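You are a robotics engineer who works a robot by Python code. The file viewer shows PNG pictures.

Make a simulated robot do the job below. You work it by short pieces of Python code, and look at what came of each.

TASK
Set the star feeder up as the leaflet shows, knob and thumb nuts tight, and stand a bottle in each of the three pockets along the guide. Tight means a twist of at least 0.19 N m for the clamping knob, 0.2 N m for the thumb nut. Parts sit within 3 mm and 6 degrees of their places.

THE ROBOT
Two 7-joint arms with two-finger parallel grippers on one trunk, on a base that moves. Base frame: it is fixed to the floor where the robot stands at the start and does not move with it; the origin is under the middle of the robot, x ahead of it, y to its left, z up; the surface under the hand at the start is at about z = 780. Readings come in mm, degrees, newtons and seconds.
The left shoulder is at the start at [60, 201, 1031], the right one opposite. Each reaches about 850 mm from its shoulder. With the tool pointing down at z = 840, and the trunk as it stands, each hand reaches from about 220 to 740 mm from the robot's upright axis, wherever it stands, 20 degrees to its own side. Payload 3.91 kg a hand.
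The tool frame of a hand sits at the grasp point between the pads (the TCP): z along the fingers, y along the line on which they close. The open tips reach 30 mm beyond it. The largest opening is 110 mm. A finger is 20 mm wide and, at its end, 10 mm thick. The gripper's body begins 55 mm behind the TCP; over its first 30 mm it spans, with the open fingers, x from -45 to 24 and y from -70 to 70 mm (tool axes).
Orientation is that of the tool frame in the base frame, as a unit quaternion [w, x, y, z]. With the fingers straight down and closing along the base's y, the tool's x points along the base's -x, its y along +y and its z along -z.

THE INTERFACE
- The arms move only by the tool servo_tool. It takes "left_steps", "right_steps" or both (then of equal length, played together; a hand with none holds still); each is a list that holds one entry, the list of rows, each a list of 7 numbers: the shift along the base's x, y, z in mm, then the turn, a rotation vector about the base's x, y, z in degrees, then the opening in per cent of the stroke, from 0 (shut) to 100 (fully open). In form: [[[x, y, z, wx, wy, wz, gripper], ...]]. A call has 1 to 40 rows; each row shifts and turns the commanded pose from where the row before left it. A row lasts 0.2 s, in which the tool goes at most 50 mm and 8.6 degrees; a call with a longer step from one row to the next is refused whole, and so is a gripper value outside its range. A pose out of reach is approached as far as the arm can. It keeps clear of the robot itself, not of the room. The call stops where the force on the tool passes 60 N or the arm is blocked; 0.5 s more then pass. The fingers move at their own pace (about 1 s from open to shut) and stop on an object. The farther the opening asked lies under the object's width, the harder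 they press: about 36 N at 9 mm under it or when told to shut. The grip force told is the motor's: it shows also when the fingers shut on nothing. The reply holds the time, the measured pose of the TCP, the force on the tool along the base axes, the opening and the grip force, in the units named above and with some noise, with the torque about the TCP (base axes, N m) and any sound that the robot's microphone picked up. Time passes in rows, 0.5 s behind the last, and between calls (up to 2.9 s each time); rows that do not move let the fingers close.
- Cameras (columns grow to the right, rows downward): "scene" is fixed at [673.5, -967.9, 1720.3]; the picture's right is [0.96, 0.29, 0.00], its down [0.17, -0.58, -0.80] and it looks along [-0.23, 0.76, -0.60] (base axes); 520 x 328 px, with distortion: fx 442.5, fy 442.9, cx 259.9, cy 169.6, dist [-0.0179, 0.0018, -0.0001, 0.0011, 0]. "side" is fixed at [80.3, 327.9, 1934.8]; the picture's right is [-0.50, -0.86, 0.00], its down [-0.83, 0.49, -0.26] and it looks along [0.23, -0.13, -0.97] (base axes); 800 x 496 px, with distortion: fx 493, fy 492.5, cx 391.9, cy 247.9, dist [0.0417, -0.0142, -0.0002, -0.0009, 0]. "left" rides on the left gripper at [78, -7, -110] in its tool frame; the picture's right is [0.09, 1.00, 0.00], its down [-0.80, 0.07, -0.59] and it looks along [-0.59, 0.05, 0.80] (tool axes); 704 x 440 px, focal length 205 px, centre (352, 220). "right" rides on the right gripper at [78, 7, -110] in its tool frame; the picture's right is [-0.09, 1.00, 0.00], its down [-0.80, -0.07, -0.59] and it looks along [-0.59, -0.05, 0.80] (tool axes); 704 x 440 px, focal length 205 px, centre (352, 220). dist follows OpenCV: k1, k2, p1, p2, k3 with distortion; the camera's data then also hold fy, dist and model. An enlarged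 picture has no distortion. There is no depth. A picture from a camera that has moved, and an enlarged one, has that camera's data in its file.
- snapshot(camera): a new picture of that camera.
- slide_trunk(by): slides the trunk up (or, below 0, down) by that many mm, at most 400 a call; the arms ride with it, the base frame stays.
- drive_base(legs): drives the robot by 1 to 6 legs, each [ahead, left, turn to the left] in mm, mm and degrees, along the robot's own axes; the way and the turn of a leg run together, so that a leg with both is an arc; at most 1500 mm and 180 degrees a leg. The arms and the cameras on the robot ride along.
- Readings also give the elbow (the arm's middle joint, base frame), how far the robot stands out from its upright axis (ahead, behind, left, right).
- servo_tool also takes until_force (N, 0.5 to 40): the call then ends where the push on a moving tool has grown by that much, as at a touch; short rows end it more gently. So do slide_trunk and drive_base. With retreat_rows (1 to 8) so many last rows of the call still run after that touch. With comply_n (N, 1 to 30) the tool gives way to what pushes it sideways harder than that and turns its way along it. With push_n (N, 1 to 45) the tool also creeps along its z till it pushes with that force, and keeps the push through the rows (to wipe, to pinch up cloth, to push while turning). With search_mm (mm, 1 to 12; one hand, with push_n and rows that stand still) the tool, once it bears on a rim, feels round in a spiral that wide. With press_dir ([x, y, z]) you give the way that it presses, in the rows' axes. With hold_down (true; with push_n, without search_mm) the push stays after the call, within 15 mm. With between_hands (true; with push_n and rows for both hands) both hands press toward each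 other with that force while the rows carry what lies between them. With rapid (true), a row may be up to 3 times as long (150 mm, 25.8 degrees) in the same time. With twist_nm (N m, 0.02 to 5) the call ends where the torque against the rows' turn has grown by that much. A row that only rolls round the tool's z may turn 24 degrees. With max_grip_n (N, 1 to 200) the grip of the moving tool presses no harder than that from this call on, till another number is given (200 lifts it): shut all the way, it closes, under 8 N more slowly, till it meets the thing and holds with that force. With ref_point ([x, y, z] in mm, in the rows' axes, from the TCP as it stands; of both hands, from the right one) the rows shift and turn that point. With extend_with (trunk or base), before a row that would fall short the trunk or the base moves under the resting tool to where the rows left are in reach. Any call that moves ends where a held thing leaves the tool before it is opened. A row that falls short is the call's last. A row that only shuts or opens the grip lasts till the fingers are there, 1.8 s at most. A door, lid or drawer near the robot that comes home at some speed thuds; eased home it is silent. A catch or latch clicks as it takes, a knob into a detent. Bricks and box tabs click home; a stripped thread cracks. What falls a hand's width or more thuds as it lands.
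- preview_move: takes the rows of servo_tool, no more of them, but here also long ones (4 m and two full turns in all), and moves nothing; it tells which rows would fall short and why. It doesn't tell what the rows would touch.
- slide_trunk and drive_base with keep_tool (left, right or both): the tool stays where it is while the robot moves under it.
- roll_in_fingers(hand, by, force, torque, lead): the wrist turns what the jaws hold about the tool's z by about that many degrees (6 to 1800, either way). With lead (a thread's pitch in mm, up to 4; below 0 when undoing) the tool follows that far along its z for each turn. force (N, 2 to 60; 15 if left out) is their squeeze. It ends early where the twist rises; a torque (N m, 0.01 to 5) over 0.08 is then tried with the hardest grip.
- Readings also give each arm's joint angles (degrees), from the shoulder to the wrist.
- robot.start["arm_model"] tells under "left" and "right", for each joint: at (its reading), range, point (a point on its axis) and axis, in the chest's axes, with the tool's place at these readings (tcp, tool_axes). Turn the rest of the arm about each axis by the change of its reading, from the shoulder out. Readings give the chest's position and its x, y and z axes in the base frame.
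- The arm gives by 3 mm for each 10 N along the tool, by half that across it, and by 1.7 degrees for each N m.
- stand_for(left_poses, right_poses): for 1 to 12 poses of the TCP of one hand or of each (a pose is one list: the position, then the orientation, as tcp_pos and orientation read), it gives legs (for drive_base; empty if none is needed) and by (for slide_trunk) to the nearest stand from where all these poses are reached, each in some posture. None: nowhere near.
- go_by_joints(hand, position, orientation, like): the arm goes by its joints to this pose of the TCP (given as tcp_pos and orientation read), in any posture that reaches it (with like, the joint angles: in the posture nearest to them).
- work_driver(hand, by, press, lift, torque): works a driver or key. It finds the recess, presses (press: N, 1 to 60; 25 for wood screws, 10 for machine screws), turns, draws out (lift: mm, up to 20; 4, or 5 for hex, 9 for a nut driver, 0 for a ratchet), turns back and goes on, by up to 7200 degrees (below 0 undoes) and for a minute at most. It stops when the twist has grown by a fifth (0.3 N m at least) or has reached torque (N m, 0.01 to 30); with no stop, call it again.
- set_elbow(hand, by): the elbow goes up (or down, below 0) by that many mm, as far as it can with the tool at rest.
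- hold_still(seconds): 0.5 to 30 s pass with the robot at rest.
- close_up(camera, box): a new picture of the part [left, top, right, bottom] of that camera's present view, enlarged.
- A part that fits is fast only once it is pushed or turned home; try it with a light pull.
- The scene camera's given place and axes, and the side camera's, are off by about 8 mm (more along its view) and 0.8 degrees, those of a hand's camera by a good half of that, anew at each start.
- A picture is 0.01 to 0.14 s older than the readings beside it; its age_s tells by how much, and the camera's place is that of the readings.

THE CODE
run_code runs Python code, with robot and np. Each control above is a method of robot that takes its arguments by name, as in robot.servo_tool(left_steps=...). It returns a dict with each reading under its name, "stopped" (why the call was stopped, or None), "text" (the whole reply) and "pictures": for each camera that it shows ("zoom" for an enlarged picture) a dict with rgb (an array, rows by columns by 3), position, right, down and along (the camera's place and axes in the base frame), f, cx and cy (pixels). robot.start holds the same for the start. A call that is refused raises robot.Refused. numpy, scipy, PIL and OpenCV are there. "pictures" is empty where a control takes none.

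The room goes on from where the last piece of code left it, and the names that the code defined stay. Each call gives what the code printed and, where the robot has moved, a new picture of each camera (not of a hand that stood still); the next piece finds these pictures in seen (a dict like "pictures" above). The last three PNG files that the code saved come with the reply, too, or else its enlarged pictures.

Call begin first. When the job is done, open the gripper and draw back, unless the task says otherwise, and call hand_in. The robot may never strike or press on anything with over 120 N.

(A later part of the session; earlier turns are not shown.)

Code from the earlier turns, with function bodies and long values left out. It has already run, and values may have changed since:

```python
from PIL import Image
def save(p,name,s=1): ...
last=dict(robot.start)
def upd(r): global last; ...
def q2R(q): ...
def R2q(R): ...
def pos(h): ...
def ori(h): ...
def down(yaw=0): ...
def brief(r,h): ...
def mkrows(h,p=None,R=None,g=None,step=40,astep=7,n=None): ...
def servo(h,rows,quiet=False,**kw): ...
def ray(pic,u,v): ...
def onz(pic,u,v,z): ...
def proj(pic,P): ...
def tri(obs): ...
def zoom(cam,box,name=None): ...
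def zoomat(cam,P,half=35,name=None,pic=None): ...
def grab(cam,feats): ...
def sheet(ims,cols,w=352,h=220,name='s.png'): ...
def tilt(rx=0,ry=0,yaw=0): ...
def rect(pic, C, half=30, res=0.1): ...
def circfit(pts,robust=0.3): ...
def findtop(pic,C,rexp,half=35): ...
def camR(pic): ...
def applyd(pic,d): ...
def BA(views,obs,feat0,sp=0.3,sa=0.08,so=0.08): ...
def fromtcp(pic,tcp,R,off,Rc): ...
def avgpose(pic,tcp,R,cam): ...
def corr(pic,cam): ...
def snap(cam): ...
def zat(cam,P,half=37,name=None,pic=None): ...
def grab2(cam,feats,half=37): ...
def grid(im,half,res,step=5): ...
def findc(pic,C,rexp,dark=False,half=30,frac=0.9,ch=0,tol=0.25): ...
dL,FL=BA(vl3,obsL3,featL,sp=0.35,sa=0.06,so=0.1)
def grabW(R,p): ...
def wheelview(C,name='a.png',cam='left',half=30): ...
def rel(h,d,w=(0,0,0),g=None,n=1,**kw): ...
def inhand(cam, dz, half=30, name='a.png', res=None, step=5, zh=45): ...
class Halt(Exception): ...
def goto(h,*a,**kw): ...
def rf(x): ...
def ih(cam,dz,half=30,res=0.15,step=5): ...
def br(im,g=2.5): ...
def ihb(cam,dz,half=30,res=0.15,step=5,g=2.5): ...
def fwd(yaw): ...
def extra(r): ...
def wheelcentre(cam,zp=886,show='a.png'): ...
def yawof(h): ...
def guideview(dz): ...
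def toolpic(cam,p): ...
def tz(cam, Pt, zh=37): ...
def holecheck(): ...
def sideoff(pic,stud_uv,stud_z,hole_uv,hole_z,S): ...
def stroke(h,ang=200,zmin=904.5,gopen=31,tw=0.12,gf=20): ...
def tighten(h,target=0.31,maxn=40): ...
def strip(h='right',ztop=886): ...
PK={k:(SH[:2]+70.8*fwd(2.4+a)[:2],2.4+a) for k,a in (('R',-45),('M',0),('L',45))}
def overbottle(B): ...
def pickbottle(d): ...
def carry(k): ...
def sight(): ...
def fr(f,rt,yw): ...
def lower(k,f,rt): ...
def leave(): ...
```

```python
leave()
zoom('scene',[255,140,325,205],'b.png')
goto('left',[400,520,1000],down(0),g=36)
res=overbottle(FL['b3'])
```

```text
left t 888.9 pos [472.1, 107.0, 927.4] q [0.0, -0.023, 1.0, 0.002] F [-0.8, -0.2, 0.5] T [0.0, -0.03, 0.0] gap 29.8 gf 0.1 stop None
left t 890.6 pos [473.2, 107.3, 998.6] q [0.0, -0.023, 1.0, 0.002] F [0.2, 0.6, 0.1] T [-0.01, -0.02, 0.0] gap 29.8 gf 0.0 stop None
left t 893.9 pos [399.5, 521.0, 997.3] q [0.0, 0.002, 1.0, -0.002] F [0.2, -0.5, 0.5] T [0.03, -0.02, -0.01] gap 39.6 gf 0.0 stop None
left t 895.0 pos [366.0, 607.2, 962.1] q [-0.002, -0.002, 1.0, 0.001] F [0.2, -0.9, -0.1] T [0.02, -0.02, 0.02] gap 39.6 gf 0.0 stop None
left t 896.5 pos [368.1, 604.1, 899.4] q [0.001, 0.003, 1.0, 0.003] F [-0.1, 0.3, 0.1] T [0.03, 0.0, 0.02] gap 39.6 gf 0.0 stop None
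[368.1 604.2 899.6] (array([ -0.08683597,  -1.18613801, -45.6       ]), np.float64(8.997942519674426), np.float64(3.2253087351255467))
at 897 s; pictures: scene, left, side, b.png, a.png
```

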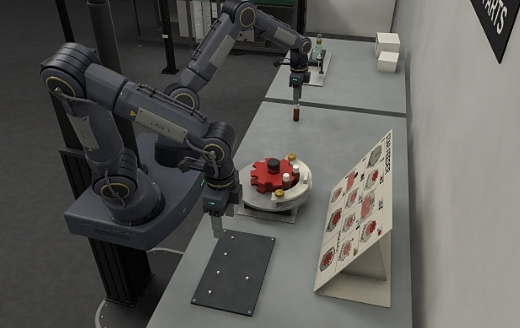

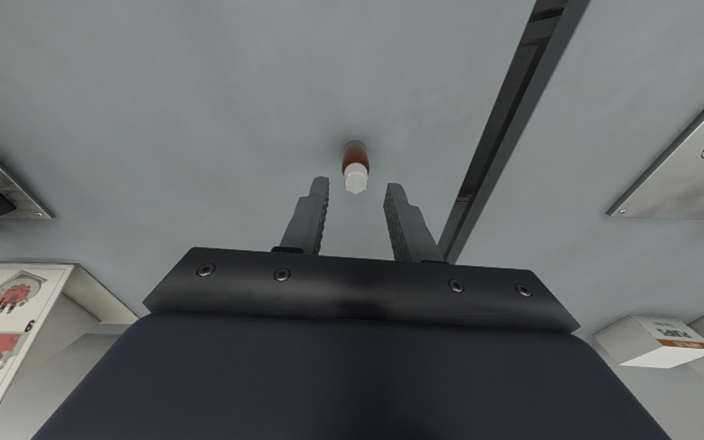

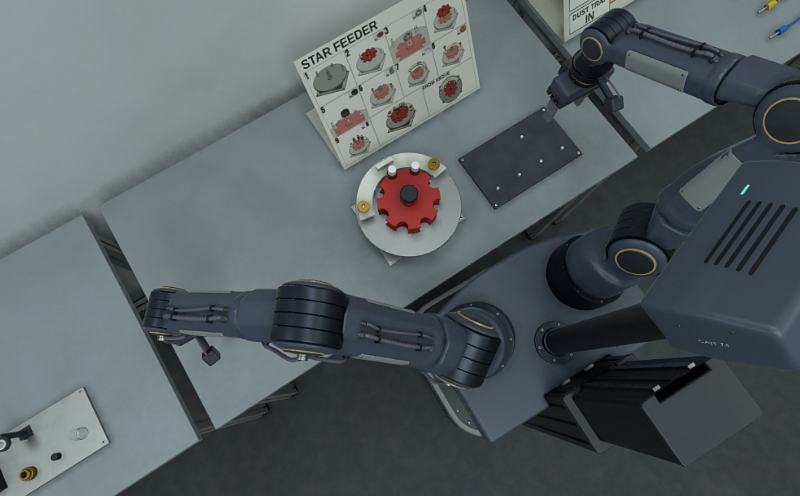

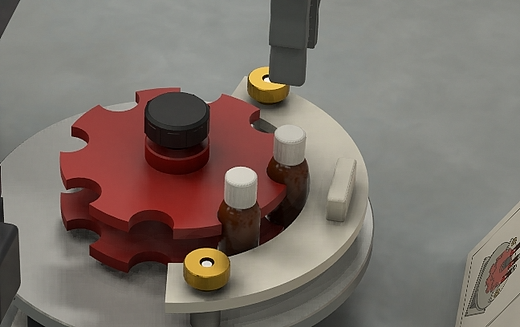

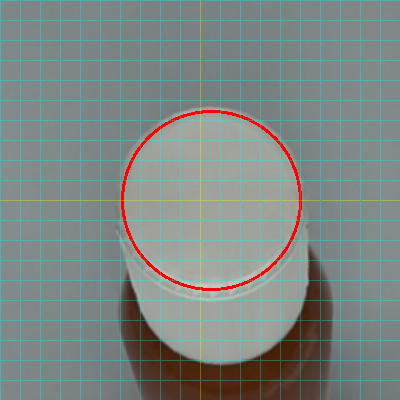

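```python
zg=pickbottle([0.2,-0.8])
assert last['left_finger_gap']>15
goto('left',[420,380,900],step=15)
carry('L')
```

```text
left t 897.6 pos [368.8, 604.7, 896.7] q [0.001, 0.003, 1.0, 0.004] F [-0.2, -0.5, -0.2] T [-0.02, 0.0, 0.01] gap 39.6 gf 0.1 stop None
left t 899.5 pos [367.6, 603.9, 867.7] q [0.001, 0.003, 1.0, 0.003] F [0.0, -0.4, 0.1] T [0.01, 0.03, -0.01] gap 39.6 gf 0.1 stop None
left t 900.3 pos [367.7, 603.5, 867.6] q [0.001, 0.003, 1.0, 0.002] F [0.1, -0.1, -0.1] T [0.02, -0.03, -0.02] gap 27.1 gf 0.1 stop None
left t 901.3 pos [367.5, 604.2, 867.5] q [0.002, 0.002, 1.0, 0.0] F [-0.2, -1.1, 1.2] T [-0.04, 0.02, 0.02] gap 18.1 gf 15.8 stop None
left t 901.9 pos [367.6, 604.2, 867.5] q [0.001, 0.002, 1.0, 0.0] F [0.7, 0.3, -0.8] T [-0.02, -0.03, 0.01] gap 18.1 gf 15.5 stop None
left t 903.2 pos [367.5, 605.1, 881.6] q [0.001, 0.002, 1.0, 0.001] F [-0.1, 0.2, 0.4] T [0.01, -0.03, 0.0] gap 18.1 gf 16.1 stop None
[0.01, -0.13, -0.38] 18.1
left t 908.9 pos [420.5, 379.6, 901.1] q [0.0, 0.004, 1.0, 0.001] F [0.8, 0.3, -1.1] T [0.0, -0.01, -0.03] gap 18.1 gf 15.8 stop None
left t 911.1 pos [419.7, 378.8, 1023.5] q [0.0, 0.004, 1.0, 0.001] F [-0.8, 0.4, -1.1] T [-0.03, 0.0, 0.01] gap 18.1 gf 16.3 stop None
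left t 915.2 pos [451.9, 157.2, 1021.3] q [0.003, -0.402, 0.916, 0.0] F [-0.2, 0.8, 0.2] T [-0.01, 0.01, 0.02] gap 18.1 gf 15.8 stop None
left t 916.9 pos [450.1, 160.5, 988.4] q [0.0, -0.404, 0.915, 0.001] F [-0.5, -0.4, -0.3] T [0.0, -0.01, 0.0] gap 18.1 gf 16.1 stop None
[450.1 160.4 988.7] [-8.07643022e-04  1.82919150e-03 -9.99998001e-01]
at 918 s; pictures: scene, left, side, a.png, b.png
```

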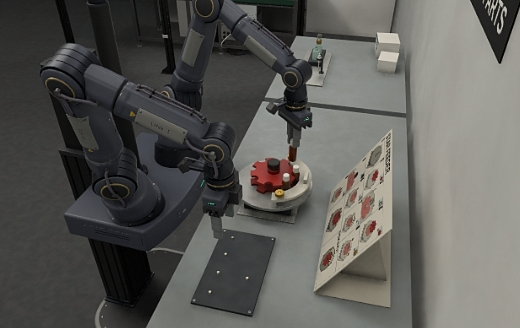

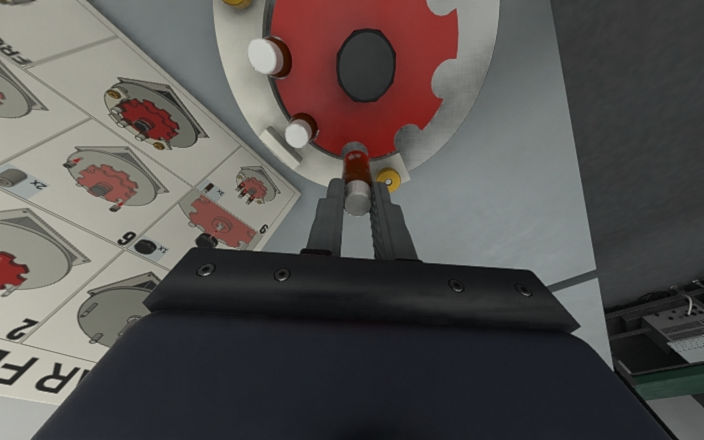

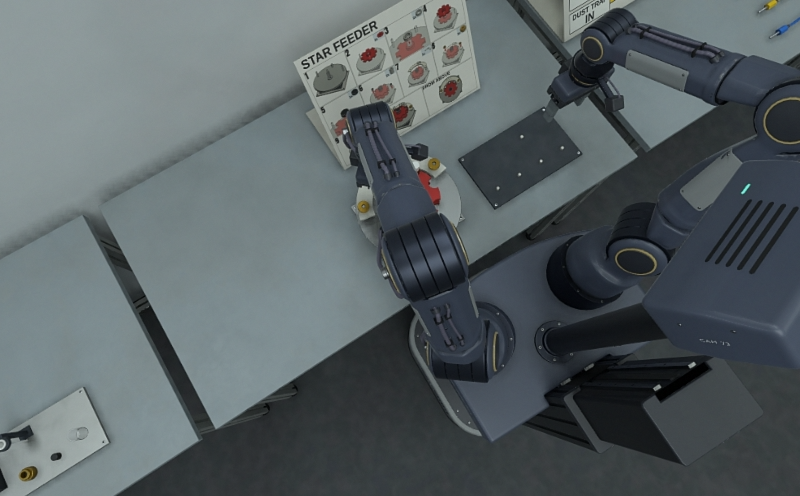

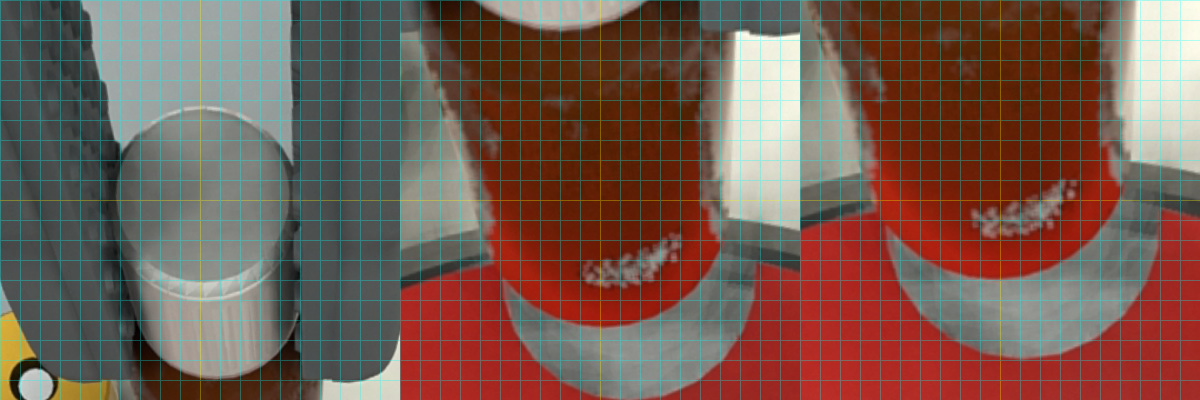

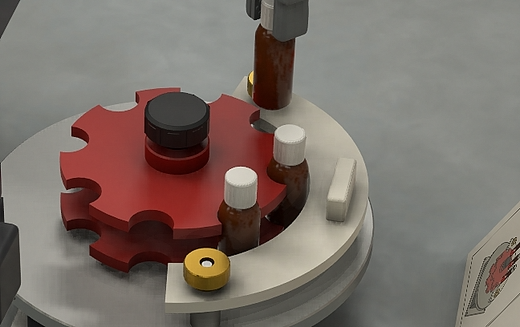

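```python
rel('left',fr(-1.6,1.9,PK['L'][1]),n=2)
sight()
```

```text
left t 918.2 pos [452.8, 157.5, 988.9] q [0.0, -0.404, 0.915, 0.001] F [0.4, 0.3, -0.2] T [-0.01, -0.03, 0.0] gap 18.1 gf 16.0 stop None
[452.8 157.5 988.8] [-8.07643022e-04  1.82919150e-03 -9.99998001e-01]
at 919 s; pictures: scene, side, a.png, b.png
```

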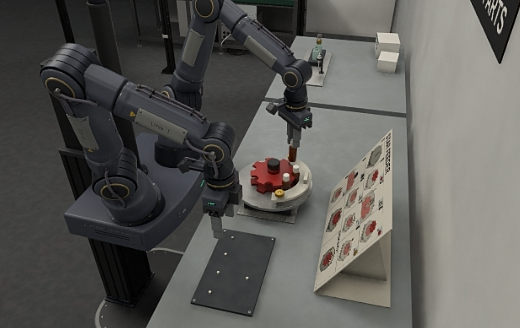

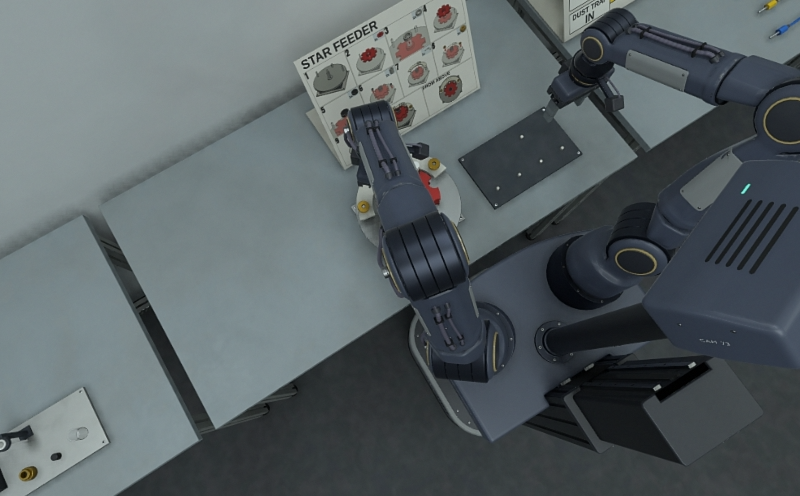

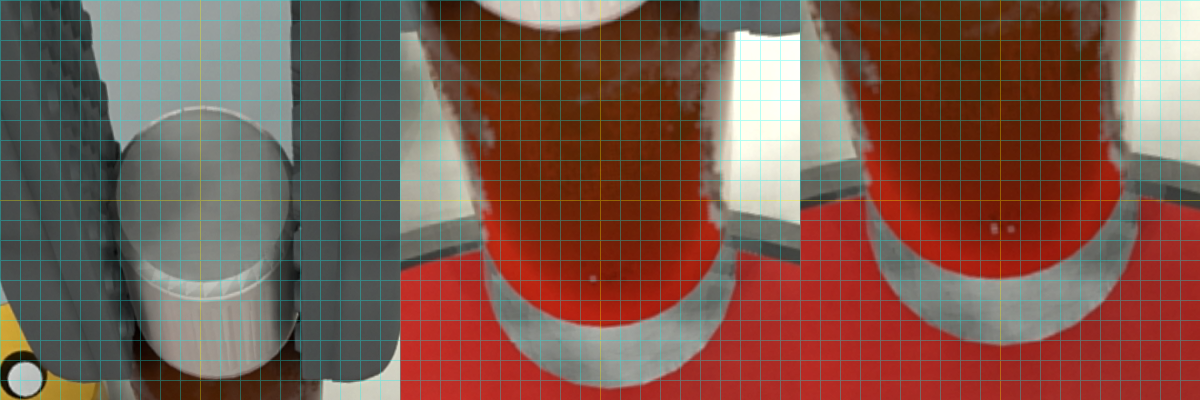

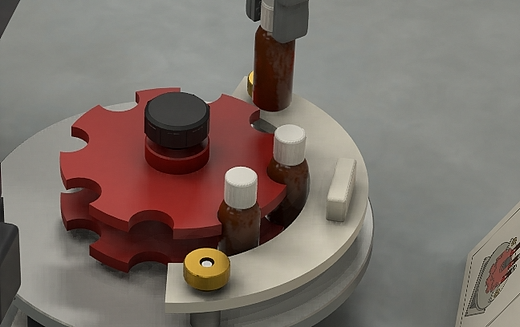

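```python
lower('L',-0.4,0)
```

```text
left t 919.5 pos [450.9, 157.1, 983.4] q [-0.001, -0.404, 0.915, 0.002] F [-0.1, 0.3, -1.0] T [0.01, -0.01, 0.04] gap 18.1 gf 16.1 stop None
left t 927.4 pos [451.0, 158.4, 928.6] q [-0.001, -0.404, 0.915, 0.002] F [0.4, 0.6, -0.3] T [0.03, 0.0, 0.04] gap 18.1 gf 15.7 stop stopped in row 36 (left hand): the force on the tool changed by as much as was asked; the commanded pose now lies on the row's line, as far along as the tool got
[-0.03, 0.23, -0.6] [451.  158.4 928.7] expected z 927.5
at 928 s; pictures: scene, left, side, a.png, b.png
```

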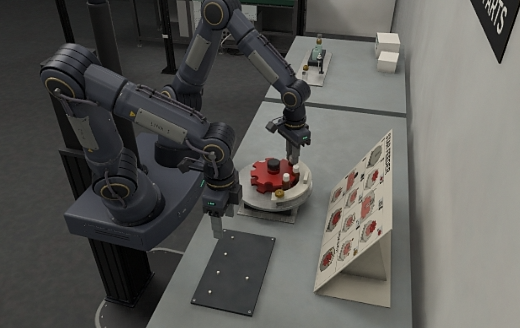

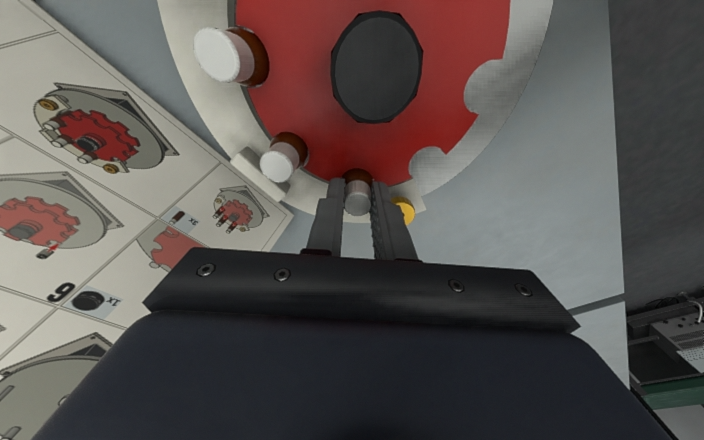

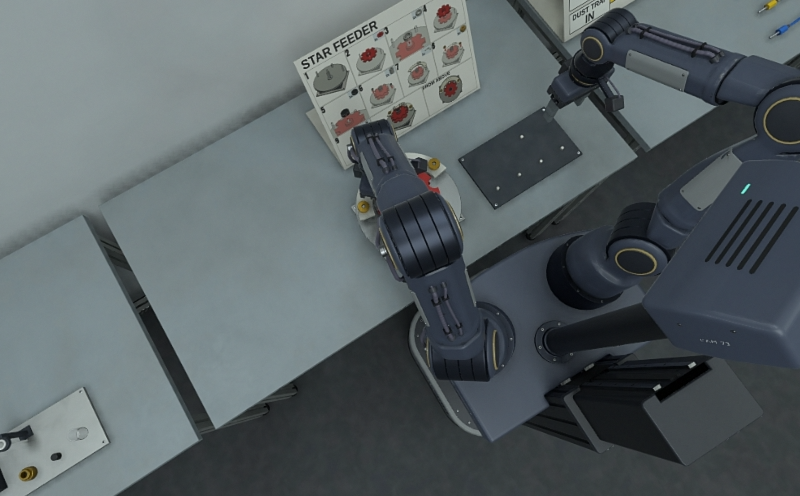

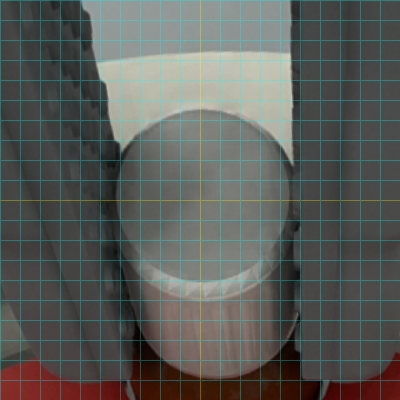

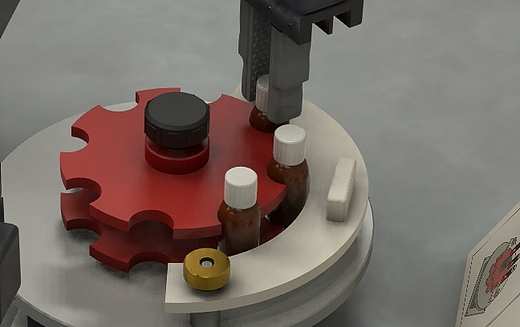

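```python
leave()
goto('left',[500,106,1040],down(0),g=100)
upd(robot.hold_still(seconds=1))
pw=zat('left',[440,106,900],80)
im,toW=rect(pw,[440,106,914],110,0.25);Image.fromarray(grid(im,110,.25,10)).save('a.png')
for k,(P,_) in PK.items():
    C=[P[0],P[1],914];res,_=findc(zat('left',C,37),C,9.1,frac=0.9,half=18);print(k,np.round(P,1),res)
goto('left',[330,430,1120],down(0))
goto('right',[300,-330,1120],down(0),g=100)
upd(robot.hold_still(seconds=3))
zoom('scene',[228,140,322,228],'b.png');zoom('side',[340,75,490,270],'c.png');
```

```text
left t 928.8 pos [451.8, 156.7, 928.6] q [-0.001, -0.404, 0.915, 0.002] F [-0.1, -0.1, -1.4] T [-0.02, 0.0, -0.01] gap 30.0 gf 0.1 stop None
left t 930.6 pos [451.0, 157.2, 998.2] q [-0.001, -0.404, 0.915, 0.002] F [0.1, 0.4, 0.4] T [0.0, 0.0, -0.01] gap 30.0 gf 0.0 stop None
left t 932.5 pos [501.5, 106.8, 1038.6] q [0.0, 0.004, 1.0, 0.001] F [-0.3, 0.7, -0.1] T [0.01, 0.0, 0.04] gap 110.0 gf 0.1 stop None
R [455.7  58. ] (array([454.41166109,  58.85437259, 914.        ]), np.float64(8.913181569483834), np.float64(0.10121260053792516))
M [474.3 108.9] (array([473.01416427, 108.58161823, 914.        ]), np.float64(9.044532886036805), np.float64(0.09058630803168571))
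L [451.5 158. ] (array([450.76004752, 157.81963275, 914.        ]), np.float64(9.001969364818372), np.float64(0.09775020956954969))
left t 936.6 pos [330.0, 428.9, 1121.8] q [0.0, 0.001, 1.0, 0.0] F [0.6, 0.8, 0.0] T [0.02, 0.03, 0.0] gap 110.0 gf 0.0 stop None
right t 938.0 pos [299.4, -329.6, 1120.2] q [-0.001, 0.003, 1.0, 0.001] F [1.5, -1.1, 0.0] T [0.0, 0.01, 0.01] gap 109.7 gf 0.0 stop None
at 941 s; pictures: scene, right, left, side, a.png, b.png, c.png
```

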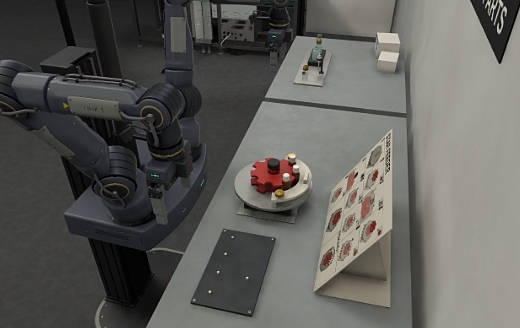

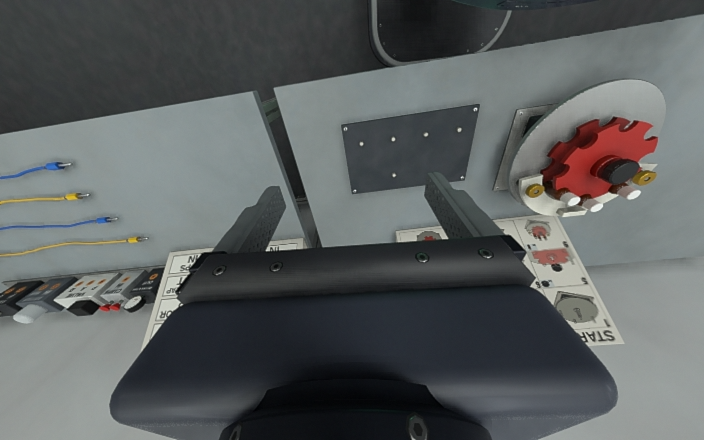

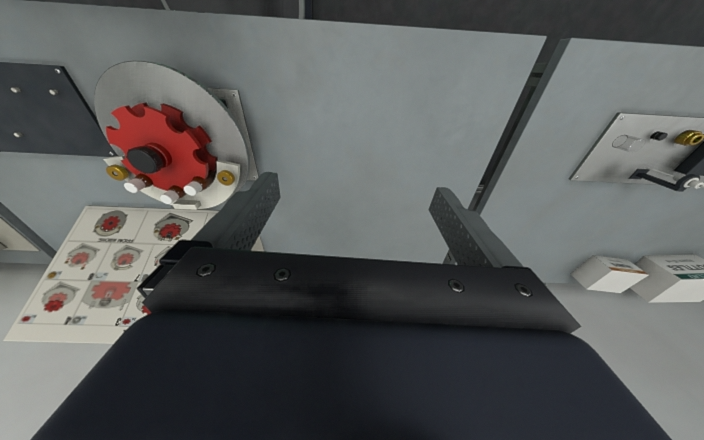

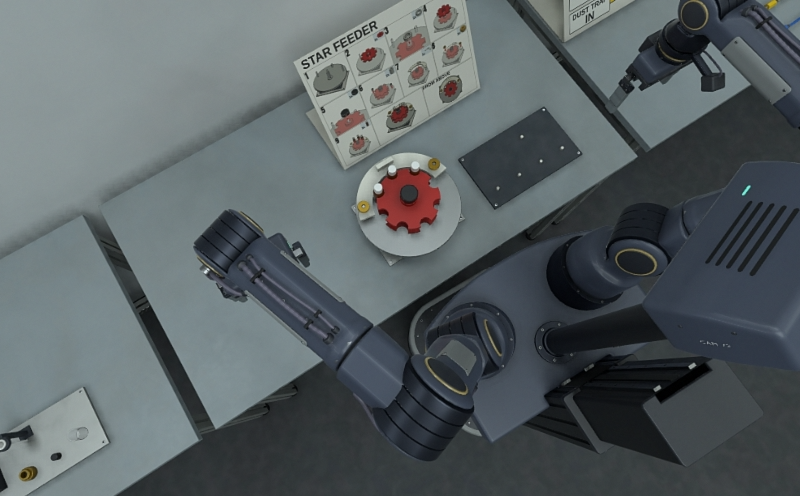

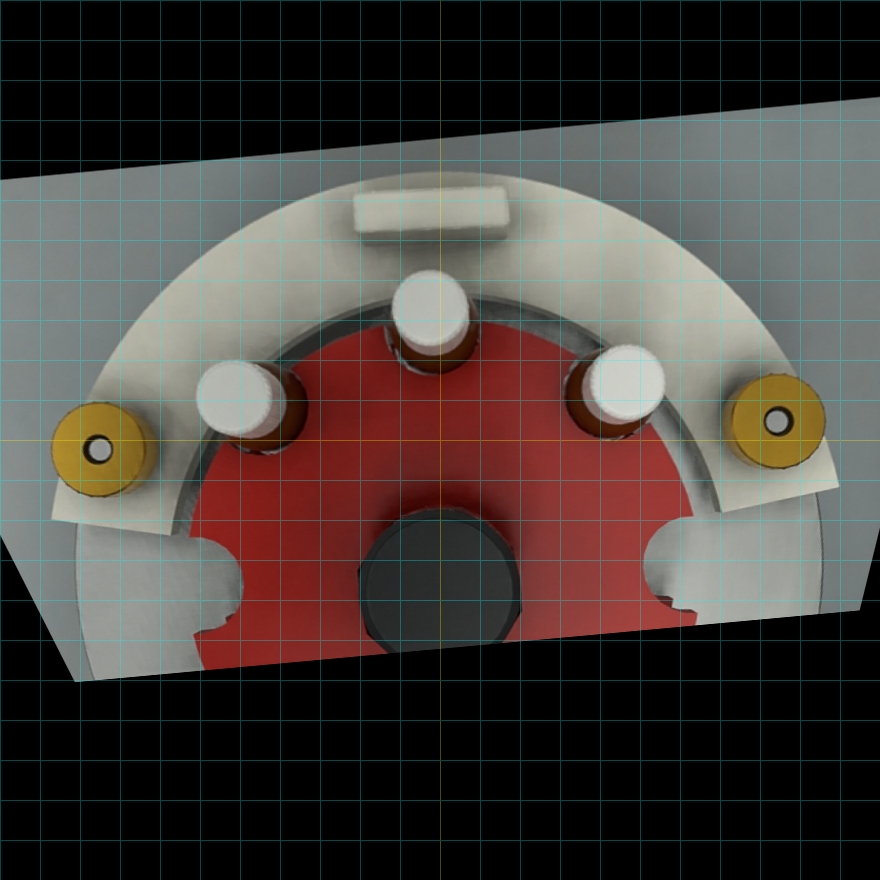

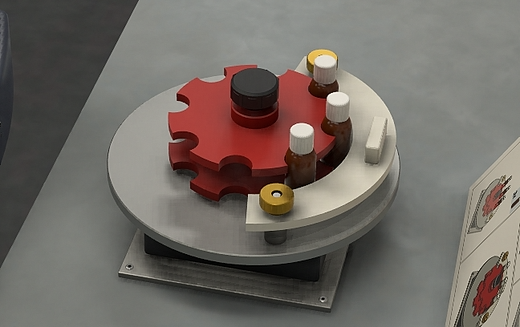

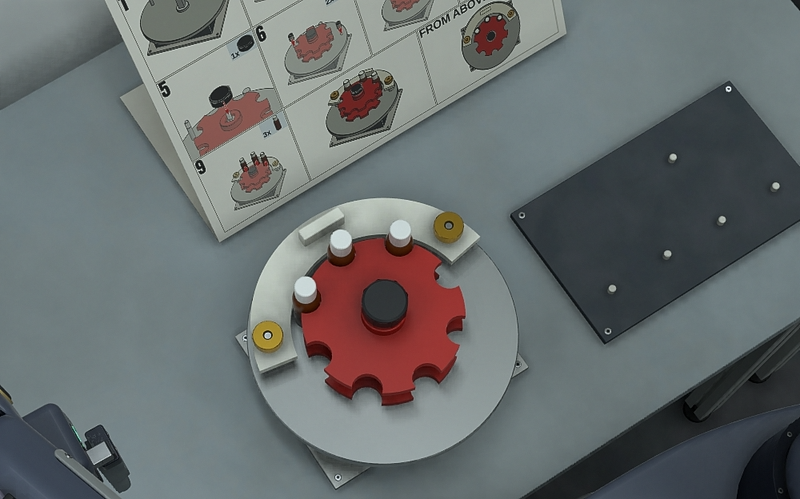

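Request:
hand_in()

```text
Handed in.
```

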